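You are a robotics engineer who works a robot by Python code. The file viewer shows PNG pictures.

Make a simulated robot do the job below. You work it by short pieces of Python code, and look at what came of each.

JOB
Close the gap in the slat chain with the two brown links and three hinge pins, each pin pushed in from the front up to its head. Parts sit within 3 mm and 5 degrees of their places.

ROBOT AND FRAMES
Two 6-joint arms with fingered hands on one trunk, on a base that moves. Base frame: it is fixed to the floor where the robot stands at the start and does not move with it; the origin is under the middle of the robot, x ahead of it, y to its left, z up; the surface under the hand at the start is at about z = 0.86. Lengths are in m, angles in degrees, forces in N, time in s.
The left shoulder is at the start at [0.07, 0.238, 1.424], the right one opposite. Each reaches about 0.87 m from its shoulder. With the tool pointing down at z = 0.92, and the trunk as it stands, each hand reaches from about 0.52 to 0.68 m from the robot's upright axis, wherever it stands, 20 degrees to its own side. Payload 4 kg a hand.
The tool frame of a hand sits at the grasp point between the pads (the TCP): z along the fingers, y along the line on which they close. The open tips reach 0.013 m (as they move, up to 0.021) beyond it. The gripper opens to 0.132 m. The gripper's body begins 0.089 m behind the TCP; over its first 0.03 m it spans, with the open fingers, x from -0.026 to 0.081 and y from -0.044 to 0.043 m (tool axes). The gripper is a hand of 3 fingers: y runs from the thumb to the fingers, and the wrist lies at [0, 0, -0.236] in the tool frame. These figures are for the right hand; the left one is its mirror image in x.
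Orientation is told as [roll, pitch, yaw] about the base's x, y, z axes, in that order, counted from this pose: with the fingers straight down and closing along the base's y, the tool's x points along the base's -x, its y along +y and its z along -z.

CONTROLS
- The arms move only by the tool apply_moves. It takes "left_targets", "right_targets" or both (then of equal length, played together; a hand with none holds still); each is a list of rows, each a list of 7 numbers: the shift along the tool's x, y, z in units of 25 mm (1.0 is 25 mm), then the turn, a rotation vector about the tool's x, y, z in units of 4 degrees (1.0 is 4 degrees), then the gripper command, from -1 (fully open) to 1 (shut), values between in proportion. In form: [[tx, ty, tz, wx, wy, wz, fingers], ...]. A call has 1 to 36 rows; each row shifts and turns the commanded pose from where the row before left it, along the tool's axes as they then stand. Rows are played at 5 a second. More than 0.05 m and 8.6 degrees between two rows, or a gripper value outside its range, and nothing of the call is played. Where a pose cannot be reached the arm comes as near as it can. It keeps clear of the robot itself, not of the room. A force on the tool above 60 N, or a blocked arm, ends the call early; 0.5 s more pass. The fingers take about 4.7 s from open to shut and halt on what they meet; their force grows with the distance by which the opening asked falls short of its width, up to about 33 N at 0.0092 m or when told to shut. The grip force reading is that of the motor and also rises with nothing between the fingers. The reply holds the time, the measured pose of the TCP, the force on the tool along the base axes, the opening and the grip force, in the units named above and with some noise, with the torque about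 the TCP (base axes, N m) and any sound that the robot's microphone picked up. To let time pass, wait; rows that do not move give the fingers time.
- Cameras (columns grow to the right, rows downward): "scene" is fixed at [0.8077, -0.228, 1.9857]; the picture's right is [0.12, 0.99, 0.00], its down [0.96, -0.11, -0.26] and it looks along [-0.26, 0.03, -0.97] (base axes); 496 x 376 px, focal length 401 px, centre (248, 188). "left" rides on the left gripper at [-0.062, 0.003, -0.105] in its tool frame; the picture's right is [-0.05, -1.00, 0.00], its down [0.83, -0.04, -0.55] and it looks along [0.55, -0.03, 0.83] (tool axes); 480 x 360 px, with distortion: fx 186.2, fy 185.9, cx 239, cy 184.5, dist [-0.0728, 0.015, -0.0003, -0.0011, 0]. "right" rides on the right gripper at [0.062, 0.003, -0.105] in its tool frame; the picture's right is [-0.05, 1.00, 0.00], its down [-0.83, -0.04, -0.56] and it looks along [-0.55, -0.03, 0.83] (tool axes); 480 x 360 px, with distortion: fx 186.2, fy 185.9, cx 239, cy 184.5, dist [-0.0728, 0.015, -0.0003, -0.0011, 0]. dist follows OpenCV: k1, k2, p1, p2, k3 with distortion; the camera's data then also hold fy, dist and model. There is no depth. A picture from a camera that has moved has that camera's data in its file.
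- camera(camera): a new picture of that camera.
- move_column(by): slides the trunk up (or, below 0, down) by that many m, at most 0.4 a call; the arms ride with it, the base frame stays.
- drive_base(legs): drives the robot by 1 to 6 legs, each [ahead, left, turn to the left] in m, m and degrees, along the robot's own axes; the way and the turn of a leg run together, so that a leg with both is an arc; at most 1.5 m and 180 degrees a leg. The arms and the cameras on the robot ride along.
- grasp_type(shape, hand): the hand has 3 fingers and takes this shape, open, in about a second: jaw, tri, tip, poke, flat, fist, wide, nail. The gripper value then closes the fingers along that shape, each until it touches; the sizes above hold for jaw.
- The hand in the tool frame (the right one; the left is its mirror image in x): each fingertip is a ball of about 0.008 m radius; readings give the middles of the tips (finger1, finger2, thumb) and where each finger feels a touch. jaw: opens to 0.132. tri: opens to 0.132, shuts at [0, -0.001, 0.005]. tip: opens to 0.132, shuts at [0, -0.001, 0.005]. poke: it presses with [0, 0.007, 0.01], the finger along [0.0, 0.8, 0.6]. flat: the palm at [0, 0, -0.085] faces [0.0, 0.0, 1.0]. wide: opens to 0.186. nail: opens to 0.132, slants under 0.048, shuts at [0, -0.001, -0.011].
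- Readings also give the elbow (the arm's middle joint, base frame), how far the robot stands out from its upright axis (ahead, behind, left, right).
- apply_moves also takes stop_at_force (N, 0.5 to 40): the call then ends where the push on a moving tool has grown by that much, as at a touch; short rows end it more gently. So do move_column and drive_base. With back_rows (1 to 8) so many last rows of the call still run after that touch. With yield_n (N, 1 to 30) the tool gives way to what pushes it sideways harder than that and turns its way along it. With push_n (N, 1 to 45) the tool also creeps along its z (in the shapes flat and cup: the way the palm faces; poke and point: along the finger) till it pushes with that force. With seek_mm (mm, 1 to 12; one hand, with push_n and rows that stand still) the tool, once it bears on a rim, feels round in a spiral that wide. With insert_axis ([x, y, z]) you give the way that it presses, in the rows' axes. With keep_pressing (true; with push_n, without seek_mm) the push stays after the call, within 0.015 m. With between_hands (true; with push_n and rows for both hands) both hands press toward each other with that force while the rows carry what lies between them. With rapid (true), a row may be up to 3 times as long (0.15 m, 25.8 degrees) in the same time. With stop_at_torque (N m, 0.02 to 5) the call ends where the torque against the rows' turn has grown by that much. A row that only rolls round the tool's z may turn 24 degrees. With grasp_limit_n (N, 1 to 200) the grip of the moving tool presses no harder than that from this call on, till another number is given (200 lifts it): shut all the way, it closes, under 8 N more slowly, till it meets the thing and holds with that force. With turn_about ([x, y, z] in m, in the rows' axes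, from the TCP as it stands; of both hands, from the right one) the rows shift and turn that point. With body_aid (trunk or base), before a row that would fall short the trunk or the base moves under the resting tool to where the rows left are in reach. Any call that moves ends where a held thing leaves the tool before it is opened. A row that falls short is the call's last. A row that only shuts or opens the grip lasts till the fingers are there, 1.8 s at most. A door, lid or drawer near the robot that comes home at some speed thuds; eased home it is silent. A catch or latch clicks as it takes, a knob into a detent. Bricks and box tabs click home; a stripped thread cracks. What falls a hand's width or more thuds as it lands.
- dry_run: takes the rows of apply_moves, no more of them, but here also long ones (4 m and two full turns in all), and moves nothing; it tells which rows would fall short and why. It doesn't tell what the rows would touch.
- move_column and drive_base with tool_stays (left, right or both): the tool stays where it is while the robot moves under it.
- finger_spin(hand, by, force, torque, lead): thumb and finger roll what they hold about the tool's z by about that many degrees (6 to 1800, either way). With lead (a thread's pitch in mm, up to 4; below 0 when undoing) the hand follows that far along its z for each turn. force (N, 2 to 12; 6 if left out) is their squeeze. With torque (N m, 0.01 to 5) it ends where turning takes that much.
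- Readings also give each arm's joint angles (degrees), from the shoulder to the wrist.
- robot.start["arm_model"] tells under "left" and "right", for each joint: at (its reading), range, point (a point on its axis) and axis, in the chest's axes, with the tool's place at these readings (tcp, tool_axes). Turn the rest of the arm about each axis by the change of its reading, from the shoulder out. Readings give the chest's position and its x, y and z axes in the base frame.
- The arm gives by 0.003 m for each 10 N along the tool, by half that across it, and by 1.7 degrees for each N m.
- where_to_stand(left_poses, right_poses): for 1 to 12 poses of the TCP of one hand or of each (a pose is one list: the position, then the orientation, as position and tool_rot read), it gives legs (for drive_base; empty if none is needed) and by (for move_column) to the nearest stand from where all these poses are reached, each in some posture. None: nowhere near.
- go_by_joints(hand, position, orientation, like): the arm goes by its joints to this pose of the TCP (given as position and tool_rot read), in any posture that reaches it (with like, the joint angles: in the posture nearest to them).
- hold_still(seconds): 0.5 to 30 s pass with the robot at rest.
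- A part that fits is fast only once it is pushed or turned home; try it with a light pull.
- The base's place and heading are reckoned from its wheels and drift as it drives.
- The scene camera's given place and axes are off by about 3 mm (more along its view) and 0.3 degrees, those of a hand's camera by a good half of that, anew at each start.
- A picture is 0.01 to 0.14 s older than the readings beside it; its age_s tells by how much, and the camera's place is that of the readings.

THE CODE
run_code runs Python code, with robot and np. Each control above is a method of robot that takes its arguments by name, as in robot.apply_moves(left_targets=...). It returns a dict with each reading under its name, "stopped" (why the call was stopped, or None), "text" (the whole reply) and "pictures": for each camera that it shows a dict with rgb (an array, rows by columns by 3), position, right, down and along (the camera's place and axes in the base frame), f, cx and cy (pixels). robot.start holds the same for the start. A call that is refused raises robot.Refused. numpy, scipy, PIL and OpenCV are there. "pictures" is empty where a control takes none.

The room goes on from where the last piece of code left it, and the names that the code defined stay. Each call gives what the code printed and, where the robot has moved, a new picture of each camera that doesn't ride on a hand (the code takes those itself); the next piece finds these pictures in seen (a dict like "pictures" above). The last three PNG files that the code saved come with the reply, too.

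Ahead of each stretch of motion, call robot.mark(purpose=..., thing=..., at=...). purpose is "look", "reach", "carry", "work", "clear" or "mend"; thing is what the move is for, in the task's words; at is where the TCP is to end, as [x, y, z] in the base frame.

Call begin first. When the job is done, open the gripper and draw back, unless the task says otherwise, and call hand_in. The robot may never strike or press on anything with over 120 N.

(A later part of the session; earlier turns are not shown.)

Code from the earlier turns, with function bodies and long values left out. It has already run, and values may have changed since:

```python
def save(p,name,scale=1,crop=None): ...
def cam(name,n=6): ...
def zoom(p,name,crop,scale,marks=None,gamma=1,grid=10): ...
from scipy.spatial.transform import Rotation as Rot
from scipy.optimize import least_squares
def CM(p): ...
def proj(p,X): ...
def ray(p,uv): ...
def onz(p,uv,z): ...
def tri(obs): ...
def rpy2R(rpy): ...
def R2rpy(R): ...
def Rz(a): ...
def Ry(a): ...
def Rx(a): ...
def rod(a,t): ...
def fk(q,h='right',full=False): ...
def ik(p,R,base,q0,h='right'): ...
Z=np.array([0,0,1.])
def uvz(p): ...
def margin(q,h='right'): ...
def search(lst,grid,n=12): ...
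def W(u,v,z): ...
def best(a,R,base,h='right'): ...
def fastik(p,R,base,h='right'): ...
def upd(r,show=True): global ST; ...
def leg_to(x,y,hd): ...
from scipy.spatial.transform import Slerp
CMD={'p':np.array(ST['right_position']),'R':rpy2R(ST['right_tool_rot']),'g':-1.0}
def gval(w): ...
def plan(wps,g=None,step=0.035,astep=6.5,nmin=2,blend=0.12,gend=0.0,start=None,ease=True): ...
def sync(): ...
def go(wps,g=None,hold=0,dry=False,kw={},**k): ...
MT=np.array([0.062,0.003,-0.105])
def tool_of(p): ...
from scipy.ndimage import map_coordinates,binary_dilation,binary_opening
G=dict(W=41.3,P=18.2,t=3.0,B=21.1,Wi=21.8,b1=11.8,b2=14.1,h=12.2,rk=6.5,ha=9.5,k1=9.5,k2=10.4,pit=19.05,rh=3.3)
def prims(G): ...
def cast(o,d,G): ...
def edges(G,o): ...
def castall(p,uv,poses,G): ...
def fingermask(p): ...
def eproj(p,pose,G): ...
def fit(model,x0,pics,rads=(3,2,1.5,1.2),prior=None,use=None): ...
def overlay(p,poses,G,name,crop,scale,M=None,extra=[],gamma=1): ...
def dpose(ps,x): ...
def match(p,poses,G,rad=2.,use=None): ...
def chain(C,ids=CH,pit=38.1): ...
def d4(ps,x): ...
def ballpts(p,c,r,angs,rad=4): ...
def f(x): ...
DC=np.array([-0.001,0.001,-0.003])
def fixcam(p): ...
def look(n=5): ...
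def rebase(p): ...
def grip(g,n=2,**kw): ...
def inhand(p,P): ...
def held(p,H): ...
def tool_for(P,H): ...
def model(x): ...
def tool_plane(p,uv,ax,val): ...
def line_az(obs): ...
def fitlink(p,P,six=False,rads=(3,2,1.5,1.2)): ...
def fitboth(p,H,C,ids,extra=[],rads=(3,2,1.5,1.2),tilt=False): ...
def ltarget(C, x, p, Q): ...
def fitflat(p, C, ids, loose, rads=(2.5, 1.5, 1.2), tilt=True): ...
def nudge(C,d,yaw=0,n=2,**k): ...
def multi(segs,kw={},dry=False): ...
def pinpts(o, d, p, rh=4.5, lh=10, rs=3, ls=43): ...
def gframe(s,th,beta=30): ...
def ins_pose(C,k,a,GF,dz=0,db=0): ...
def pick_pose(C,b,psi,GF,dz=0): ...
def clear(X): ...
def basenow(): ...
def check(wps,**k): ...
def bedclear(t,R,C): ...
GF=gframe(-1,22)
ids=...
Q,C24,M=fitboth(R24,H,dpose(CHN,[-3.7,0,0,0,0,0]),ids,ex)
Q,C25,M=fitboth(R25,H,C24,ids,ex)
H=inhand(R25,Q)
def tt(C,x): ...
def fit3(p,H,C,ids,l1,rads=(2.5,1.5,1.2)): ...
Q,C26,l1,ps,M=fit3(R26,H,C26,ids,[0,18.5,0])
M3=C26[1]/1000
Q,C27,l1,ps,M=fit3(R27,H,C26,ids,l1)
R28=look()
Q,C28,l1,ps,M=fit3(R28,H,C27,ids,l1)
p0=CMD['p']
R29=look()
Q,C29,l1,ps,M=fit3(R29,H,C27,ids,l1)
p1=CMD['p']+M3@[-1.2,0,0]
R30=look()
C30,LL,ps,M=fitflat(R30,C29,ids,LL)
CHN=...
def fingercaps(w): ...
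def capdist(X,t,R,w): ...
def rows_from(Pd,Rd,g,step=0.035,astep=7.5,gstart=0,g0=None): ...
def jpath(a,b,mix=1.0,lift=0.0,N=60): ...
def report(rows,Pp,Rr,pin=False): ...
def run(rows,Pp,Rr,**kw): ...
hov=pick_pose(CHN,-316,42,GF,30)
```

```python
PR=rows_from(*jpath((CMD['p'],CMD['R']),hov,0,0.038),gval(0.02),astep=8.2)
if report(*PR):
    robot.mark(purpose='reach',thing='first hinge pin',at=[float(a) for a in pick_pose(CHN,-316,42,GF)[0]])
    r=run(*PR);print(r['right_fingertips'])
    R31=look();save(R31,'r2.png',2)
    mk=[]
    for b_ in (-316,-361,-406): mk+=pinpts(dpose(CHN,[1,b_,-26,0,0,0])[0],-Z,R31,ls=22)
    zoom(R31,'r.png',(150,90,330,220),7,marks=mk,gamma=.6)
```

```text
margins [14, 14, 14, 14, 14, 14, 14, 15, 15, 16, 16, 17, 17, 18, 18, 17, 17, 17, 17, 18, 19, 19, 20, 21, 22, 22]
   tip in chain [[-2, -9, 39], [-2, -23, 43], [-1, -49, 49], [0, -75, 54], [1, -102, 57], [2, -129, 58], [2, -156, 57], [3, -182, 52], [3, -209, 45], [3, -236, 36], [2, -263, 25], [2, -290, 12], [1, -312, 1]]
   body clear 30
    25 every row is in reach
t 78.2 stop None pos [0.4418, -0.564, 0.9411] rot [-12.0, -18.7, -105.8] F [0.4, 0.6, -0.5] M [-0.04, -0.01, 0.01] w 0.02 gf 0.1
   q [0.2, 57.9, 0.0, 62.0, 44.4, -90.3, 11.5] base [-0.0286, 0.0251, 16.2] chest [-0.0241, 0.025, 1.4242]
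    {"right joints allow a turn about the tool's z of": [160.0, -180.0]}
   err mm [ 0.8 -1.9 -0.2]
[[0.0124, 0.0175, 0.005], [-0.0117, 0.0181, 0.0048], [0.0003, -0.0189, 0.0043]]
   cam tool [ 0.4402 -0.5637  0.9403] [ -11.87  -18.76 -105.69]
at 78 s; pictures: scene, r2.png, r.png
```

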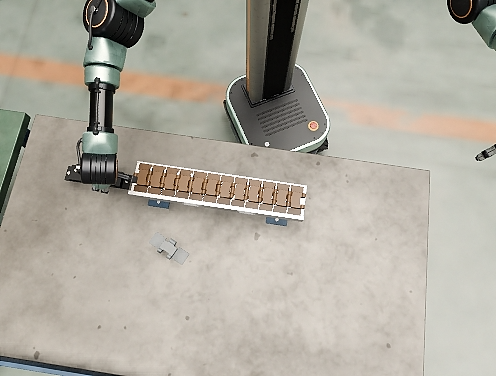

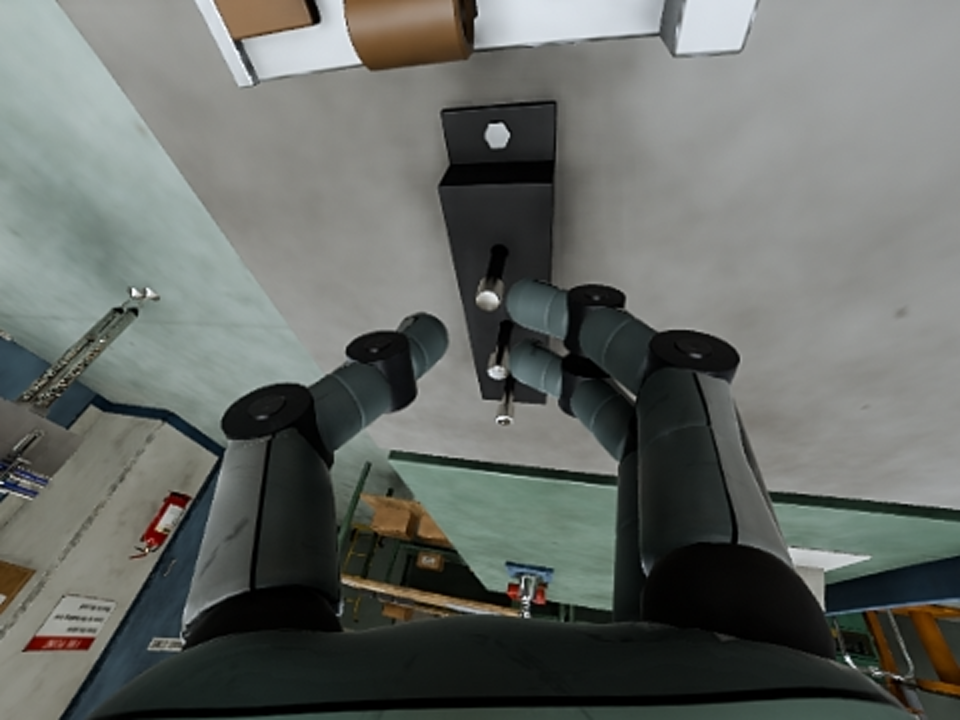

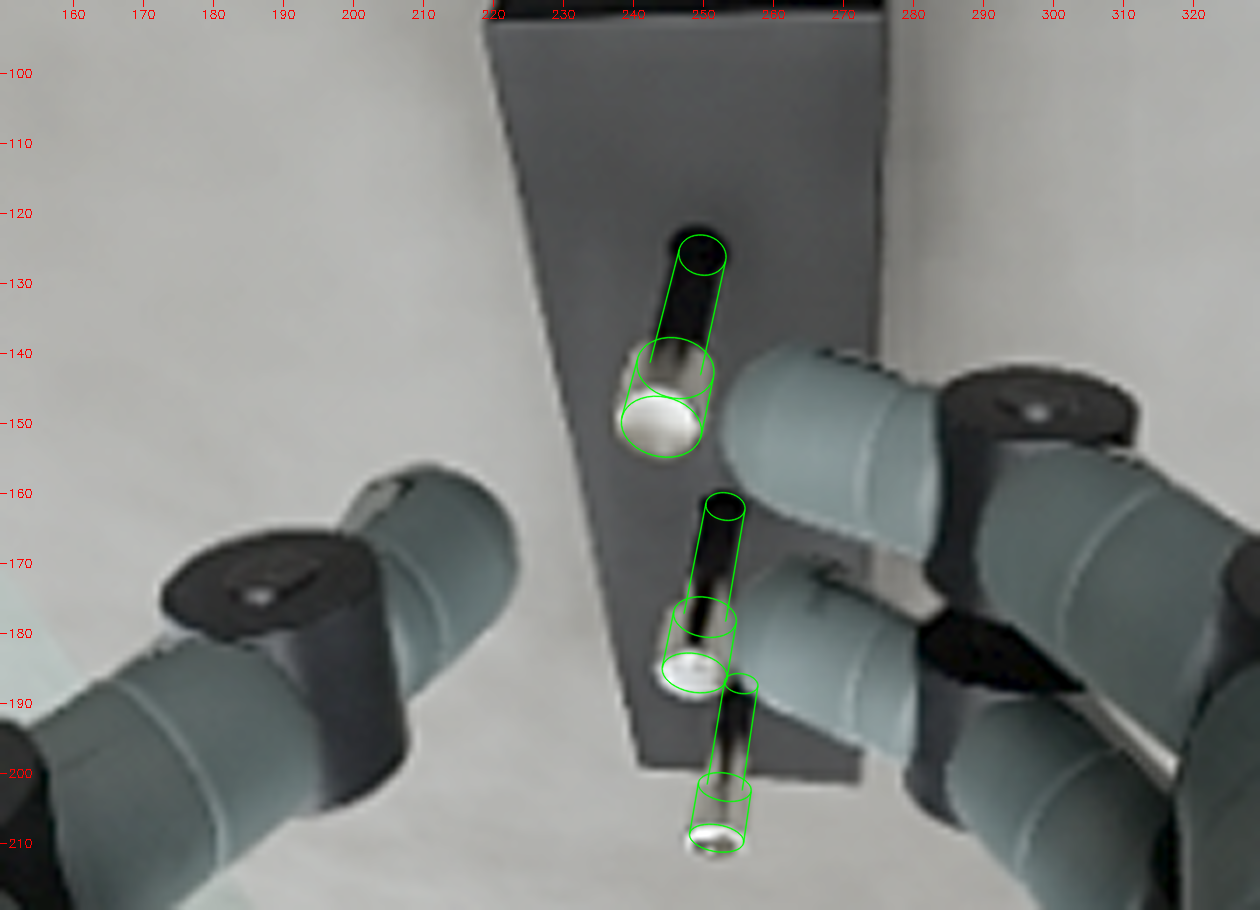

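```python
zoom(R31,'r.png',(228,115,268,160),22,gamma=.6,grid=5)
zoom(R31,'r2.png',(234,155,280,217),16,gamma=.6,grid=5)
zoom(R31,'r3.png',(212,45,286,100),14,gamma=.6,grid=5)
```

```text
at 78 s; pictures: r.png, r2.png, r3.png
```

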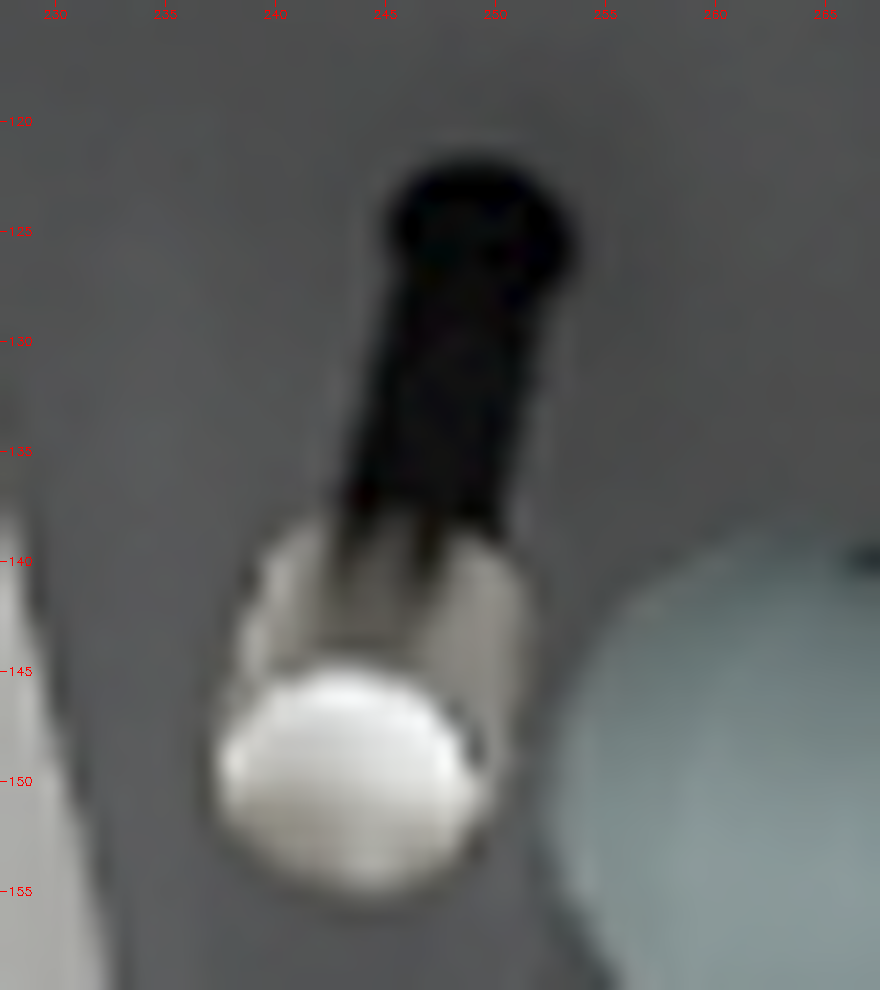

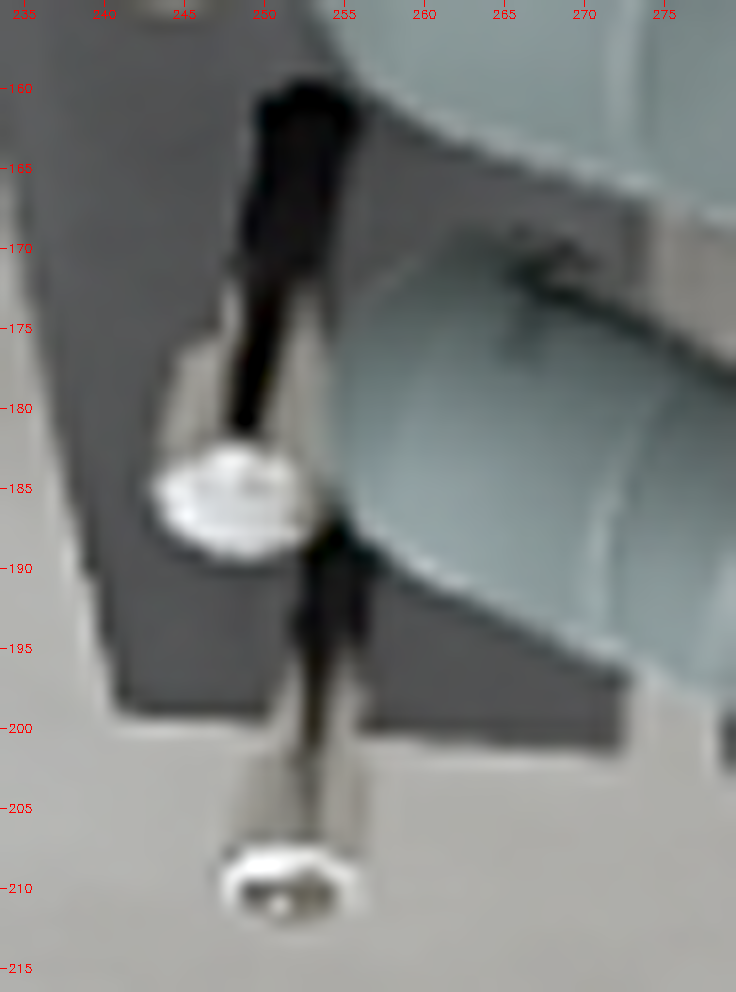

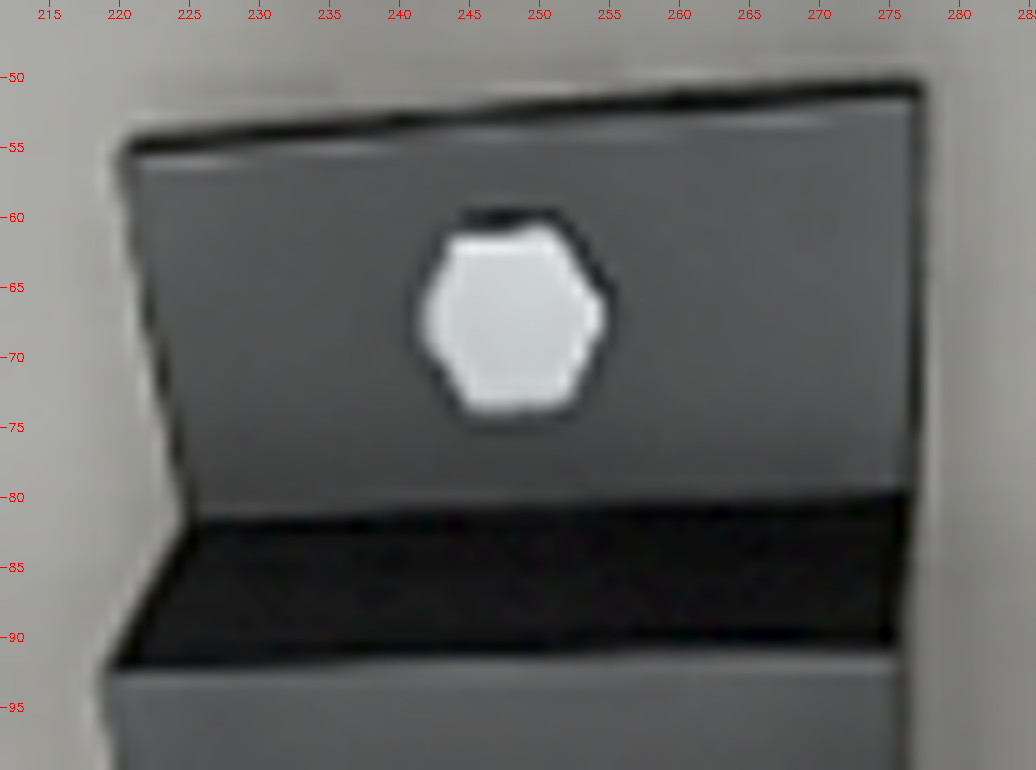

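```python
HO=dpose(CHN,[0.5,-361,-48,0,0,0])
def hobs(x):
    hw,hl,sp,hp,hf=x
    return [((218.6,92.7),(-hw,hl,0)),((276.3,91),(hw,hl,0)),((240.7,199.0),(-hw,-hl,0)),((272.5,201.8),(hw,-hl,0)),((249.3,125.2),(0,sp,0)),((252.6,161.5),(0,0,0)),
    ((243.7,149.9),(0,sp,hp)),((248.2,185.7),(0,0,hp)),((251.6,209.6),(0,-sp,hp)),((224.6,81.8),(-hw,hl,hf)),((276.9,79.6),(hw,hl,hf))]
def f(x):
    Hh=d4(HO,x[:4]);return np.concatenate([proj(R31,dpose(Hh,np.r_[X,0,0,0])[0])[0]-uv for uv,X in hobs([x[4],75,*x[5:]])])
s=least_squares(f,[0,0,0,0,22,45,32,-18]);print(s.x,s.fun.round(1));H31=d4(HO,s.x[:4]);print(H31[0],(H31[0]-CHN[0])@CHN[1]*1000)
top=dpose(H31,[0,45,s.x[6],0,0,0])[0]
print('head dia',np.linalg.norm(np.diff(onz(R31,[(237.4,149.4),(249.9,150.5)],top[2]),axis=0))*1000,'shaft',np.linalg.norm(np.diff(onz(R31,[(244.1,132),(251.4,133.2)],H31[0][2]+.01),axis=0))*1000)
print('head top in tool',(top-R31['t'])@R31['R']*1000)
for c,r_,an in (([0.012,0.018,.005],.008,np.arange(100,200,10)),([-0.012,0.018,.005],.008,np.arange(120,230,10)),([0,-0.019,.004],.009,np.arange(-70,40,10))):
    o=R31['t']+R31['R']@np.array(c);print(proj(R31,o))
def circ(p,c,r):
    C=p['t']+p['R']@np.array(c);d=C-p['position'];L=np.linalg.norm(d);d/=L;e1=np.cross(d,[0,0,1.]);e1/=np.linalg.norm(e1);e2=np.cross(d,e1);a=np.linspace(0,2*np.pi,60)[:,None]
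    return proj(p,C+r*L/np.sqrt(L*L-r*r)*(np.cos(a)*e1+np.sin(a)*e2))
zoom(R31,'r.png',(190,125,290,205),12,gamma=.6,marks=[circ(R31,[0.012,0.018,.005],.008),circ(R31,[-0.012,0.018,.005],.008),circ(R31,[0,-0.019,.0042],.009)])
```

```text
[  0.4344   1.288    1.0479  -0.1127  21.8919  45.2869  31.9607 -19.4415] [ 0.1  0.  -0.4  0.  -0.1 -0.  -0.2 -0.1  0.3 -0.   0.3  0.2 -0.1  0.   0.2  0.  -0.1 -0.  -0.3 -0.1  0.3 -0. ]
[ 0.4264 -0.6112  0.883 ] [   0.9344 -359.712   -46.9521]
head dia 9.69256129298732 shaft 6.215920320861321
head top in tool [ 3.9687  4.5702 24.9976]
[[264.3835 150.0249]]
[[263.6563 180.9889]]
[[210.1797 169.4332]]
at 78 s; pictures: r.png
```

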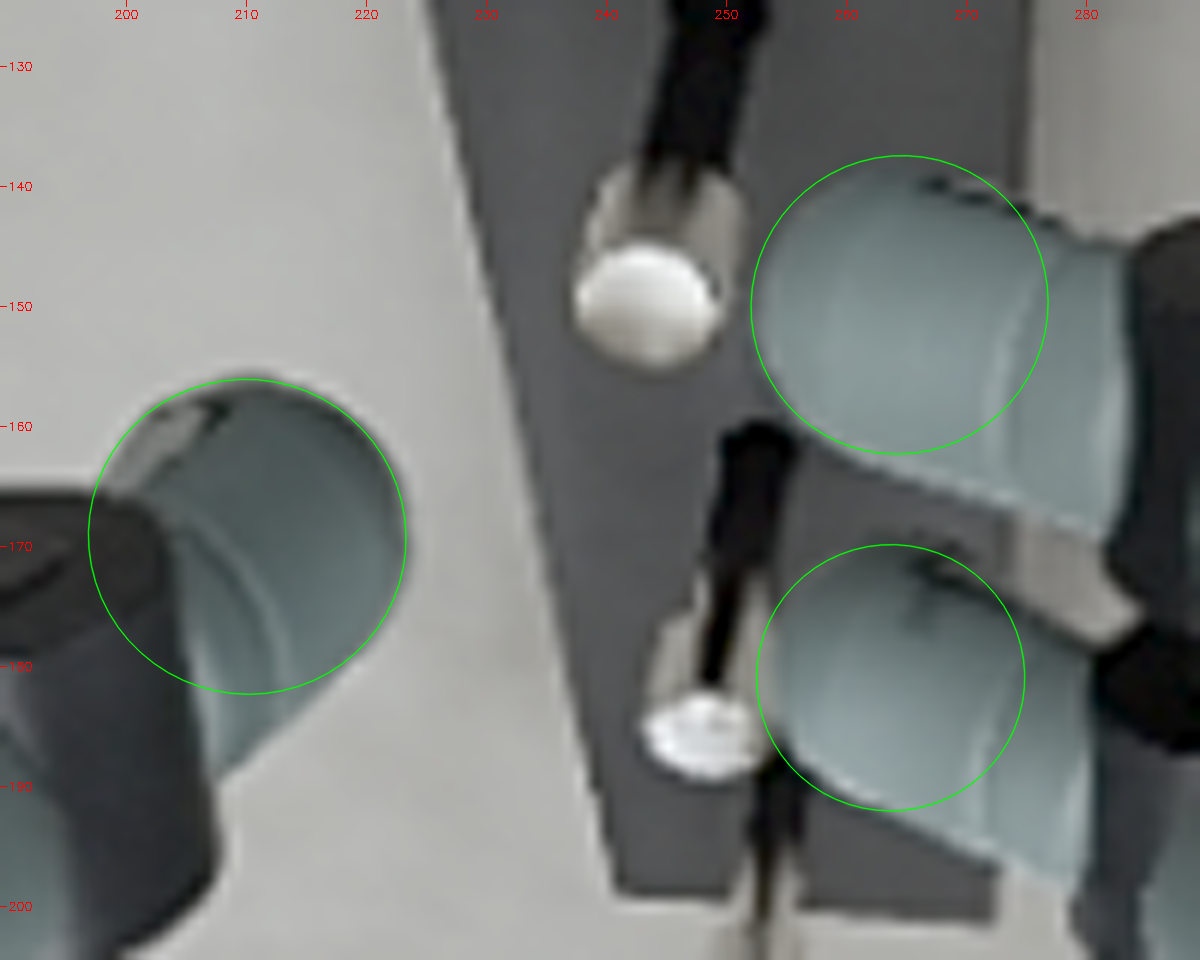

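```python
GF=(np.array([-0.0062,0.0,0.0047]),gframe(-1,22,29.5)[1])
rebase(R31)
def pickT(top,psi=42): return tool_for((top-[0,0,0.005],Rz(psi)@Ry(90)),GF)
t,R=pickT(top)
r=go([(t+[0,0,0.018],R),(t,R)],g=gval(0.014),step=0.008,hold=1);print(r['right_fingertips'])
R32=look()
mk=pinpts(top-[0,0,.01],-Z,R32,rh=4.75,ls=22)+[proj(R32,[dpose(H31,[a,b,0,0,0,0])[0] for a,b in [(-21.9,-75),(-21.9,0),(-21.9,40),(-21.9,75),(21.9,75),(21.9,40),(21.9,0),(21.9,-75),(-21.9,-75)]])]
zoom(R32,'r.png',(195,95,295,245),8,marks=mk,gamma=.6);zoom(R32,'r2.png',(215,130,270,195),16,gamma=.6,grid=5)
```

```text
t 79.6 stop None pos [0.4434, -0.5603, 0.9145] rot [-11.0, -18.9, -107.0] F [-0.1, 0.2, -0.4] M [-0.03, 0.02, -0.01] w 0.0142 gf 0.0
   q [3.5, 53.5, 0.0, 57.2, 39.1, -87.9, 10.7] base [-0.0286, 0.0251, 16.2] chest [-0.024, 0.025, 1.4242]
    {"right joints allow a turn about the tool's z of": [160.0, -180.0]}
   rows 7 err mm [2.  0.7 2.2]
[[0.0118, 0.0151, 0.0054], [-0.0121, 0.0151, 0.0053], [0.0, -0.0166, 0.0043]]
   cam tool [ 0.442  -0.5603  0.9138] [ -11.08  -19.11 -106.9 ]
at 80 s; pictures: scene, r.png, r2.png
```

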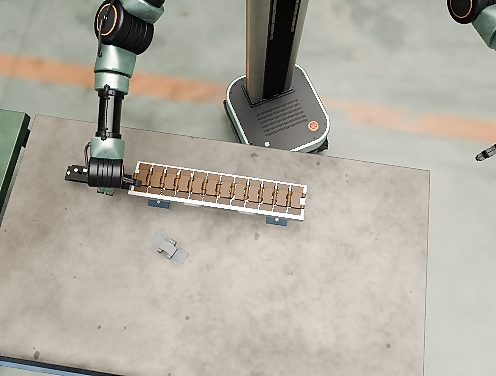

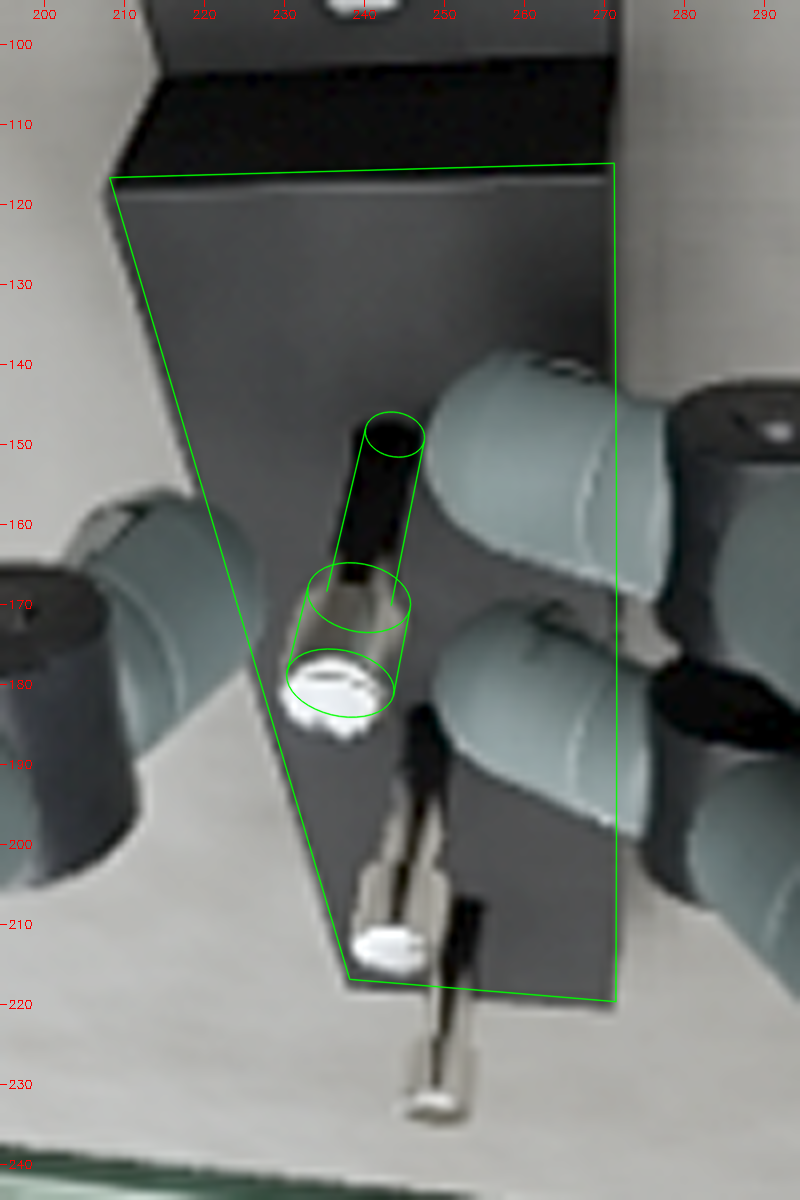

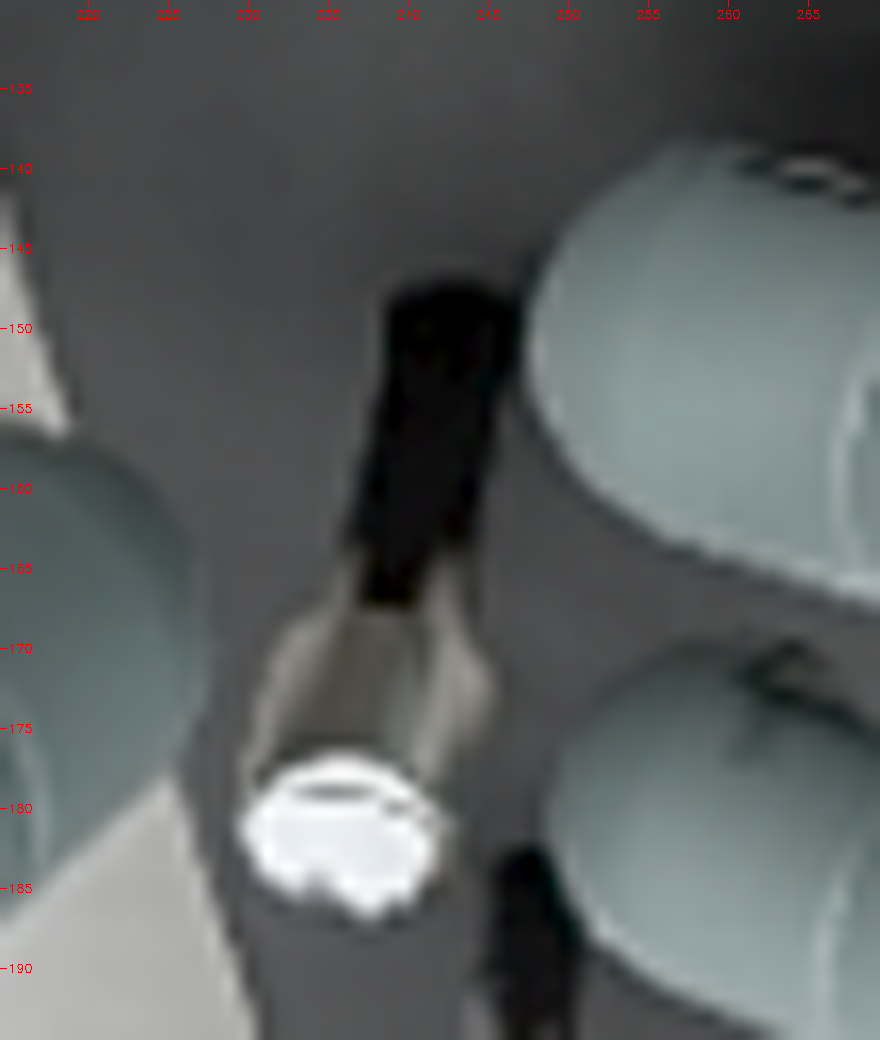

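```python
def segfit(p,segs,pose,rads=(4,2,1.5),w=0.014,thr=8):
    X=[];D=[];SG=[]
    for a,b,n,sg in segs:
        a=np.array(a,float);b=np.array(b,float);t=np.linspace(.05,.95,n)[:,None];X.append(a+t*(b-a));D.append(np.tile((b-a)/np.linalg.norm(b-a),(n,1)));SG+=[sg]*n
    X=np.vstack(X);D=np.vstack(D);SG=np.array(SG);lum=255*(p['rgb'].astype(float).mean(2)/255);x=np.zeros(4)
    def pr(x,X): t,R=d4(pose,x);return proj(p,t+X@R.T/1000)
    # drop points behind the fingers
    t,R=pose;Wp=t+X@R.T/1000;vis=np.array([capdist(p['position']+np.linspace(.3,.97,40)[:,None]*(q-p['position']),p['t'],p['R'],w)>2.0 for q in Wp])
    X,D,SG=X[vis],D[vis],SG[vis]
    for rad in rads:
        uv=pr(x,X);tn=pr(x,X+D*.1)-uv;tn/=np.linalg.norm(tn,axis=1)[:,None];n=np.c_[-tn[:,1],tn[:,0]]
        s=np.arange(-rad-.5,rad+.51,.1);Qq=uv[:,None]+s[None,:,None]*n[:,None];I=map_coordinates(lum,[Qq[...,1],Qq[...,0]],order=3,mode='nearest')
        gr=np.abs(I[:,10:]-I[:,:-10]);j=gr.argmax(1);ok=(gr.max(1)>thr)&(j>0)&(j<gr.shape[1]-1);q=uv+s[5:-5][j][:,None]*n
        so=least_squares(lambda x:((pr(x,X[ok])-q[ok])*n[ok]).sum(1),x,loss='soft_l1',f_scale=.2);x=so.x
    print('   holder n',ok.sum(),'med',np.median(np.abs(so.fun)).round(2),'dx',x.round(2));return d4(pose,x)
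hw=21.9
HS=[((-hw,75,0),(-hw,-75,0),60,0),((hw,75,0),(hw,-75,0),60,0),((-hw,75,0),(hw,75,0),30,0),((-hw,-75,0),(hw,-75,0),20,0),((-hw,75,-19.4),(hw,75,-19.4),25,0),((-hw,75,0),(-hw,75,-19.4),8,0),((hw,75,0),(hw,75,-19.4),8,0),((-hw,75,-19.4),(-hw,94,-19.4),15,0),((hw,75,-19.4),(hw,94,-19.4),15,0)]
H31b=segfit(R31,HS,H31,w=.02);H32=segfit(R32,HS,H31)
def ingf(p,X): return ((X-p['t'])@p['R']-GF[0])@GF[1]*1000
top2=onz(R32,(236.1,181.4),H32[0][2]+0.032)
print('top by image',ingf(R32,top2),'by holder',ingf(R32,dpose(H32,[0,45.3,32,0,0,0])[0]),'hole',ingf(R32,onz(R32,(243,150.2),H32[0][2])))
print('R31 top rel holder',(onz(R31,(243.7,149.9),H31b[0][2]+.032)-H31b[0])@H31b[1]*1000,(top2-H32[0])@H32[1]*1000)
```

```text
holder n 195 med 0.1 dx [ 0.16  0.41  0.84 -0.01]
   holder n 180 med 0.11 dx [0.06 0.09 2.12 0.09]
top by image [-5.7101  0.6114  0.0242] by holder [-5.7087  0.1174 -0.5731] hole [26.2901  0.5428 -0.6149]
R31 top rel holder [ 0.1513 45.698  32.    ] [-0.0901 46.0698 32.    ]
at 80 s; pictures: none, as the robot has not moved
```

```python
rebase(R32)
def gmove(d): return CMD['p']+CMD['R']@GF[1]@np.array(d)/1000
r=multi([dict(wps=[(gmove([-0.6,0.6,0]),None)],nmin=1,ease=False),dict(wps=[(gmove([-0.6,0.6,0]),None)],g=1.0,nmin=3,ease=False)],kw=dict(grasp_limit_n=6));print(r['right_fingertips'])
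R33=look();H33=segfit(R33,HS,H32,w=0.004)
zoom(R33,'r2.png',(210,130,270,200),15,gamma=.6,grid=5)
```

```text
t 82.1 stop None pos [0.4429, -0.5606, 0.9138] rot [-11.0, -18.9, -107.0] F [-0.1, -0.1, 0.1] M [0.0, -0.02, 0.0] w 0.0015 gf 5.7
   q [3.3, 53.7, 0.0, 57.6, 39.3, -88.0, 10.8] base [-0.0286, 0.0251, 16.2] chest [-0.024, 0.025, 1.4242]
    {'left_mean force': [0.28, 0.02, -0.04], 'right_mean force': [0.0, -0.02, -0.02], 'right_touch': [None, [-0.0091, 0.005, 0.0051], [-0.0046, -0.0043, 0.0044]], "right joints allow a turn about the tool's z of": [160.0, -180.0]}
   rows 4 err mm [ 1.3 -0.7 -0.6]
[[0.0119, 0.0044, 0.0036], [-0.0118, 0.0106, 0.0061], [-0.0003, -0.0083, 0.0038]]
   cam tool [ 0.4436 -0.56    0.9139] [ -10.99  -19.   -106.96]
   holder n 170 med 0.16 dx [ 1.46  0.59 -1.21 -0.03]
at 82 s; pictures: scene, r2.png
```

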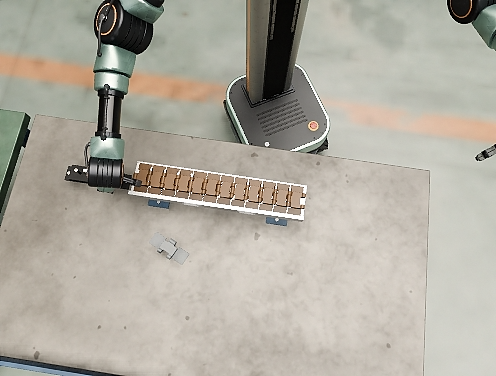

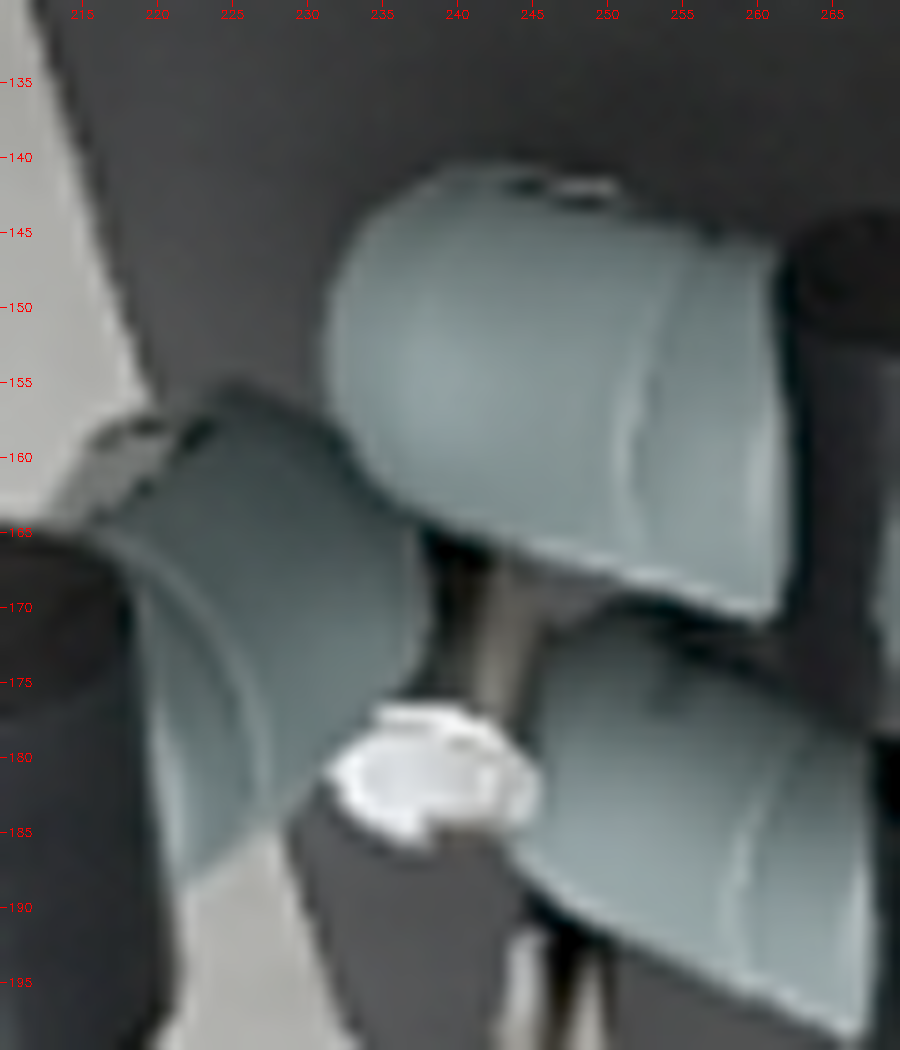

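```python
top3=onz(R33,(238.5,181.2),H33[0][2]+0.032);print('top',ingf(R33,top3),'holder axis top',ingf(R33,dpose(H33,[0,45.3,32,0,0,0])[0]),'hole',ingf(R33,dpose(H33,[0,45.3,0,0,0,0])[0]),'bottom',ingf(R33,dpose(H33,[0,45.3,-20,0,0,0])[0]))
rebase(R33)
robot.mark(purpose='carry',thing='first hinge pin',at=[float(a) for a in ins_pose(CHN,-1,-75,GF)[0]])
r=go([(CMD['p']+[0,0,0.030],None)],step=0.006);print(r['right_fingertips'])
R34=look();H34=segfit(R34,HS,H33,w=0.004)
zoom(R34,'r2.png',(210,115,270,200),13,gamma=.6,grid=5)
```

```text
top [-4.4211 -1.1687 -0.3813] holder axis top [-4.4261  0.0291 -0.6912] hole [27.5736  0.1419 -0.7767] bottom [47.5734  0.2124 -0.8301]
t 84.1 stop None pos [0.4402, -0.5599, 0.9448] rot [-11.0, -18.9, -107.0] F [0.5, 0.1, -0.1] M [0.01, 0.02, 0.01] w 0.0014 gf 6.0
   q [-1.2, 58.7, 0.0, 64.3, 45.5, -90.5, 14.3] base [-0.0286, 0.0251, 16.2] chest [-0.024, 0.025, 1.4242]
    {'right_touch': [None, [-0.0092, 0.0053, 0.0053], [-0.0038, -0.0037, 0.0048]], "right joints allow a turn about the tool's z of": [150.0, -180.0]}
   rows 8 err mm [-3.4  0.1  0.9]
[[0.0119, 0.0044, 0.0036], [-0.0118, 0.0106, 0.0061], [-0.0003, -0.0083, 0.0038]]
   cam tool [ 0.4413 -0.559   0.9438] [ -10.99  -19.07 -107.05]
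   holder n 158 med 0.12 dx [-0.72 -0.1  -0.02 -0.07]
at 84 s; pictures: scene, r2.png
```

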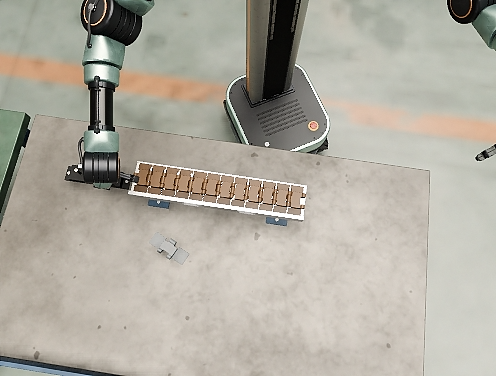

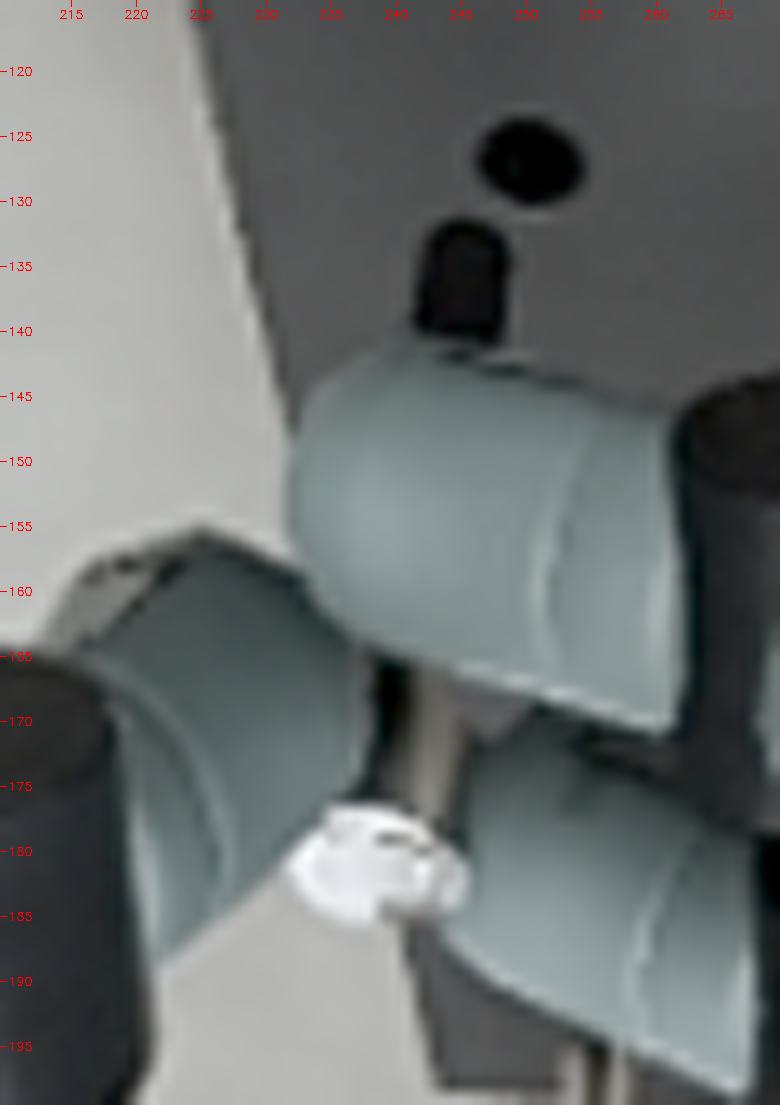

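```python
def gray_(p,uv): return ((MT+DC)-GF[0])@GF[1]*1000, ray(p,uv)@p['R']@GF[1]
def gplane(p,uv,ax,val): o,d=gray_(p,uv);return o+d*(val-o[ax])/d[ax]
print('tip centre',gplane(R34,(245.2,134.7),2,-0.8),gplane(R34,(245.2,134.7),0,45),'head',gplane(R34,(238.5,181.1),0,-4.5))
print('hole',ingf(R34,dpose(H34,[0,45.3,0,0,0,0])[0]),ingf(R34,onz(R34,(250.3,126.9),H34[0][2])))
def swing(a,b,bulge,lift,mix=0.0):
    P,R=jpath(a,b,mix,lift);s=np.linspace(0,1,len(P));return P+np.sin(np.pi*s)[:,None]*CHN[1][:,0]*bulge,R
rebase(R34);pre=ins_pose(CHN,-1,-85,GF,5)
for bulge,lift in ((-0.05,0.0),(0,0.04),(-0.03,0.03),(-0.05,0.02)):
    PR=rows_from(*swing((CMD['p'],CMD['R']),pre,bulge,lift),1.0,astep=6.5,step=.025);ok=report(*PR,pin=True)
```

```text
tip centre [45.2441  1.6264 -0.8   ] [45.      1.6802 -0.6097] head [-4.5    -1.0897 -0.1772]
hole [57.5112 -1.4907 -0.2151] [57.51   -1.1353 -0.0914]
   margins [22, 21, 20, 19, 19, 19, 20, 23, 25, 26, 26, 25, 23, 23, 23, 23, 22, 21, 21, 21, 22, 19, 16]
   tip in chain [[1, -313, -38], [-8, -304, -36], [-24, -283, -33], [-38, -259, -28], [-48, -232, -22], [-55, -203, -16], [-57, -174, -10], [-57, -144, -3], [-53, -115, 2], [-47, -85, 8], [-40, -54, 13], [-36, -38, 15]]
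   body clear 26
    22 every row is in reach
   margins [22, 21, 21, 19, 19, 18, 18, 19, 20, 22, 24, 25, 23, 21, 21, 21, 21, 22, 23, 23, 22, 20, 16]
   tip in chain [[1, -313, -38], [0, -304, -30], [-2, -283, -15], [-3, -259, 1], [-3, -232, 14], [-5, -203, 24], [-8, -174, 30], [-12, -144, 32], [-17, -115, 31], [-24, -85, 26], [-32, -54, 19], [-36, -38, 15]]
   body clear 40
    22 every row is in reach
   margins [22, 21, 20, 18, 17, 16, 16, 17, 19, 22, 24, 22, 20, 20, 19, 20, 21, 22, 21, 22, 22, 19, 16]
   tip in chain [[1, -313, -38], [-5, -304, -32], [-15, -283, -19], [-24, -259, -6], [-30, -232, 5], [-35, -203, 14], [-38, -174, 20], [-39, -144, 23], [-39, -115, 24], [-38, -85, 22], [-37, -54, 18], [-36, -38, 15]]
   body clear 35
    22 every row is in reach
   margins [22, 21, 20, 18, 16, 16, 16, 17, 20, 24, 23, 21, 20, 19, 19, 20, 21, 20, 20, 21, 22, 19, 16]
   tip in chain [[1, -313, -38], [-8, -304, -33], [-24, -283, -24], [-38, -259, -14], [-48, -232, -4], [-55, -203, 4], [-57, -174, 10], [-57, -144, 14], [-53, -115, 17], [-47, -85, 17], [-40, -54, 16], [-36, -38, 15]]
   body clear 32
    22 every row is in reach
at 84 s; pictures: scene
```

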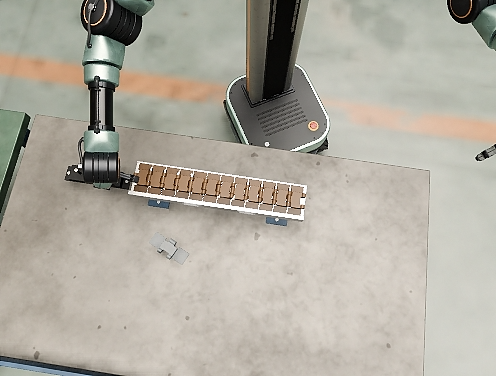

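```python
def pinframe(hd,tp):
    d=(tp-hd)/np.linalg.norm(tp-hd);up=np.array([0,0,1.])-d*d[2];up/=np.linalg.norm(up)
    return GF[0]+GF[1]@(tp+3*d)/1000,GF[1]@np.c_[d,np.cross(up,d),up]   # origin at the pin's tip
PF=pinframe(np.array([-4.5,-1.0,-0.3]),np.array([45.2,1.63,-0.8]))
pre=ins_pose(CHN,-1,-54,PF,3)
PR=rows_from(*swing((CMD['p'],CMD['R']),pre,-0.05,0.015),1.0,astep=6,step=.022)
if report(*PR,pin=True):
    r=run(*PR);print(r['right_fingertips'])
    R35=look();save(R35,'r3.png',2)
    allids=[-4,-3,-2,-1,0,1,2]
    overlay(R35,chain(CHN,allids),G,'r.png',(120,20,380,220),5,gamma=.7)
    zoom(R35,'r2.png',(210,95,280,200),11,gamma=.6,grid=5)
```

```text
margins [22, 21, 20, 18, 17, 17, 17, 18, 20, 23, 24, 23, 21, 20, 19, 19, 20, 20, 20, 20, 20, 20, 21, 18, 14]
   tip in chain [[1, -313, -38], [-8, -305, -34], [-25, -286, -27], [-40, -264, -19], [-52, -240, -12], [-60, -215, -4], [-65, -188, 2], [-68, -162, 6], [-68, -136, 10], [-65, -109, 12], [-61, -82, 14], [-56, -54, 14], [-53, -40, 14]]
   body clear 30
    24 every row is in reach
t 89.8 stop None pos [0.4089, -0.2697, 0.9504] rot [51.8, 54.0, -140.6] F [0.5, -0.1, -0.5] M [0.01, 0.06, -0.01] w 0.0016 gf 6.1
   q [-44.4, 11.3, 0.0, 113.4, -74.2, -36.1, 157.8] base [-0.0286, 0.0251, 16.2] chest [-0.0252, 0.0265, 1.4238]
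    {'right_touch': [None, [-0.0087, 0.0036, 0.006], [-0.005, -0.0029, 0.005]], "right joints allow a turn about the tool's z of": [10.0, -330.0]}
   err mm [-1.7 -0.4  0.3]
[[0.0119, 0.0044, 0.0036], [-0.012, 0.0093, 0.0051], [-0.0003, -0.0083, 0.0038]]
   cam tool [ 0.4089 -0.2711  0.9493] [  51.64   53.9  -140.62]
at 90 s; pictures: scene, r3.png, r.png, r2.png
```

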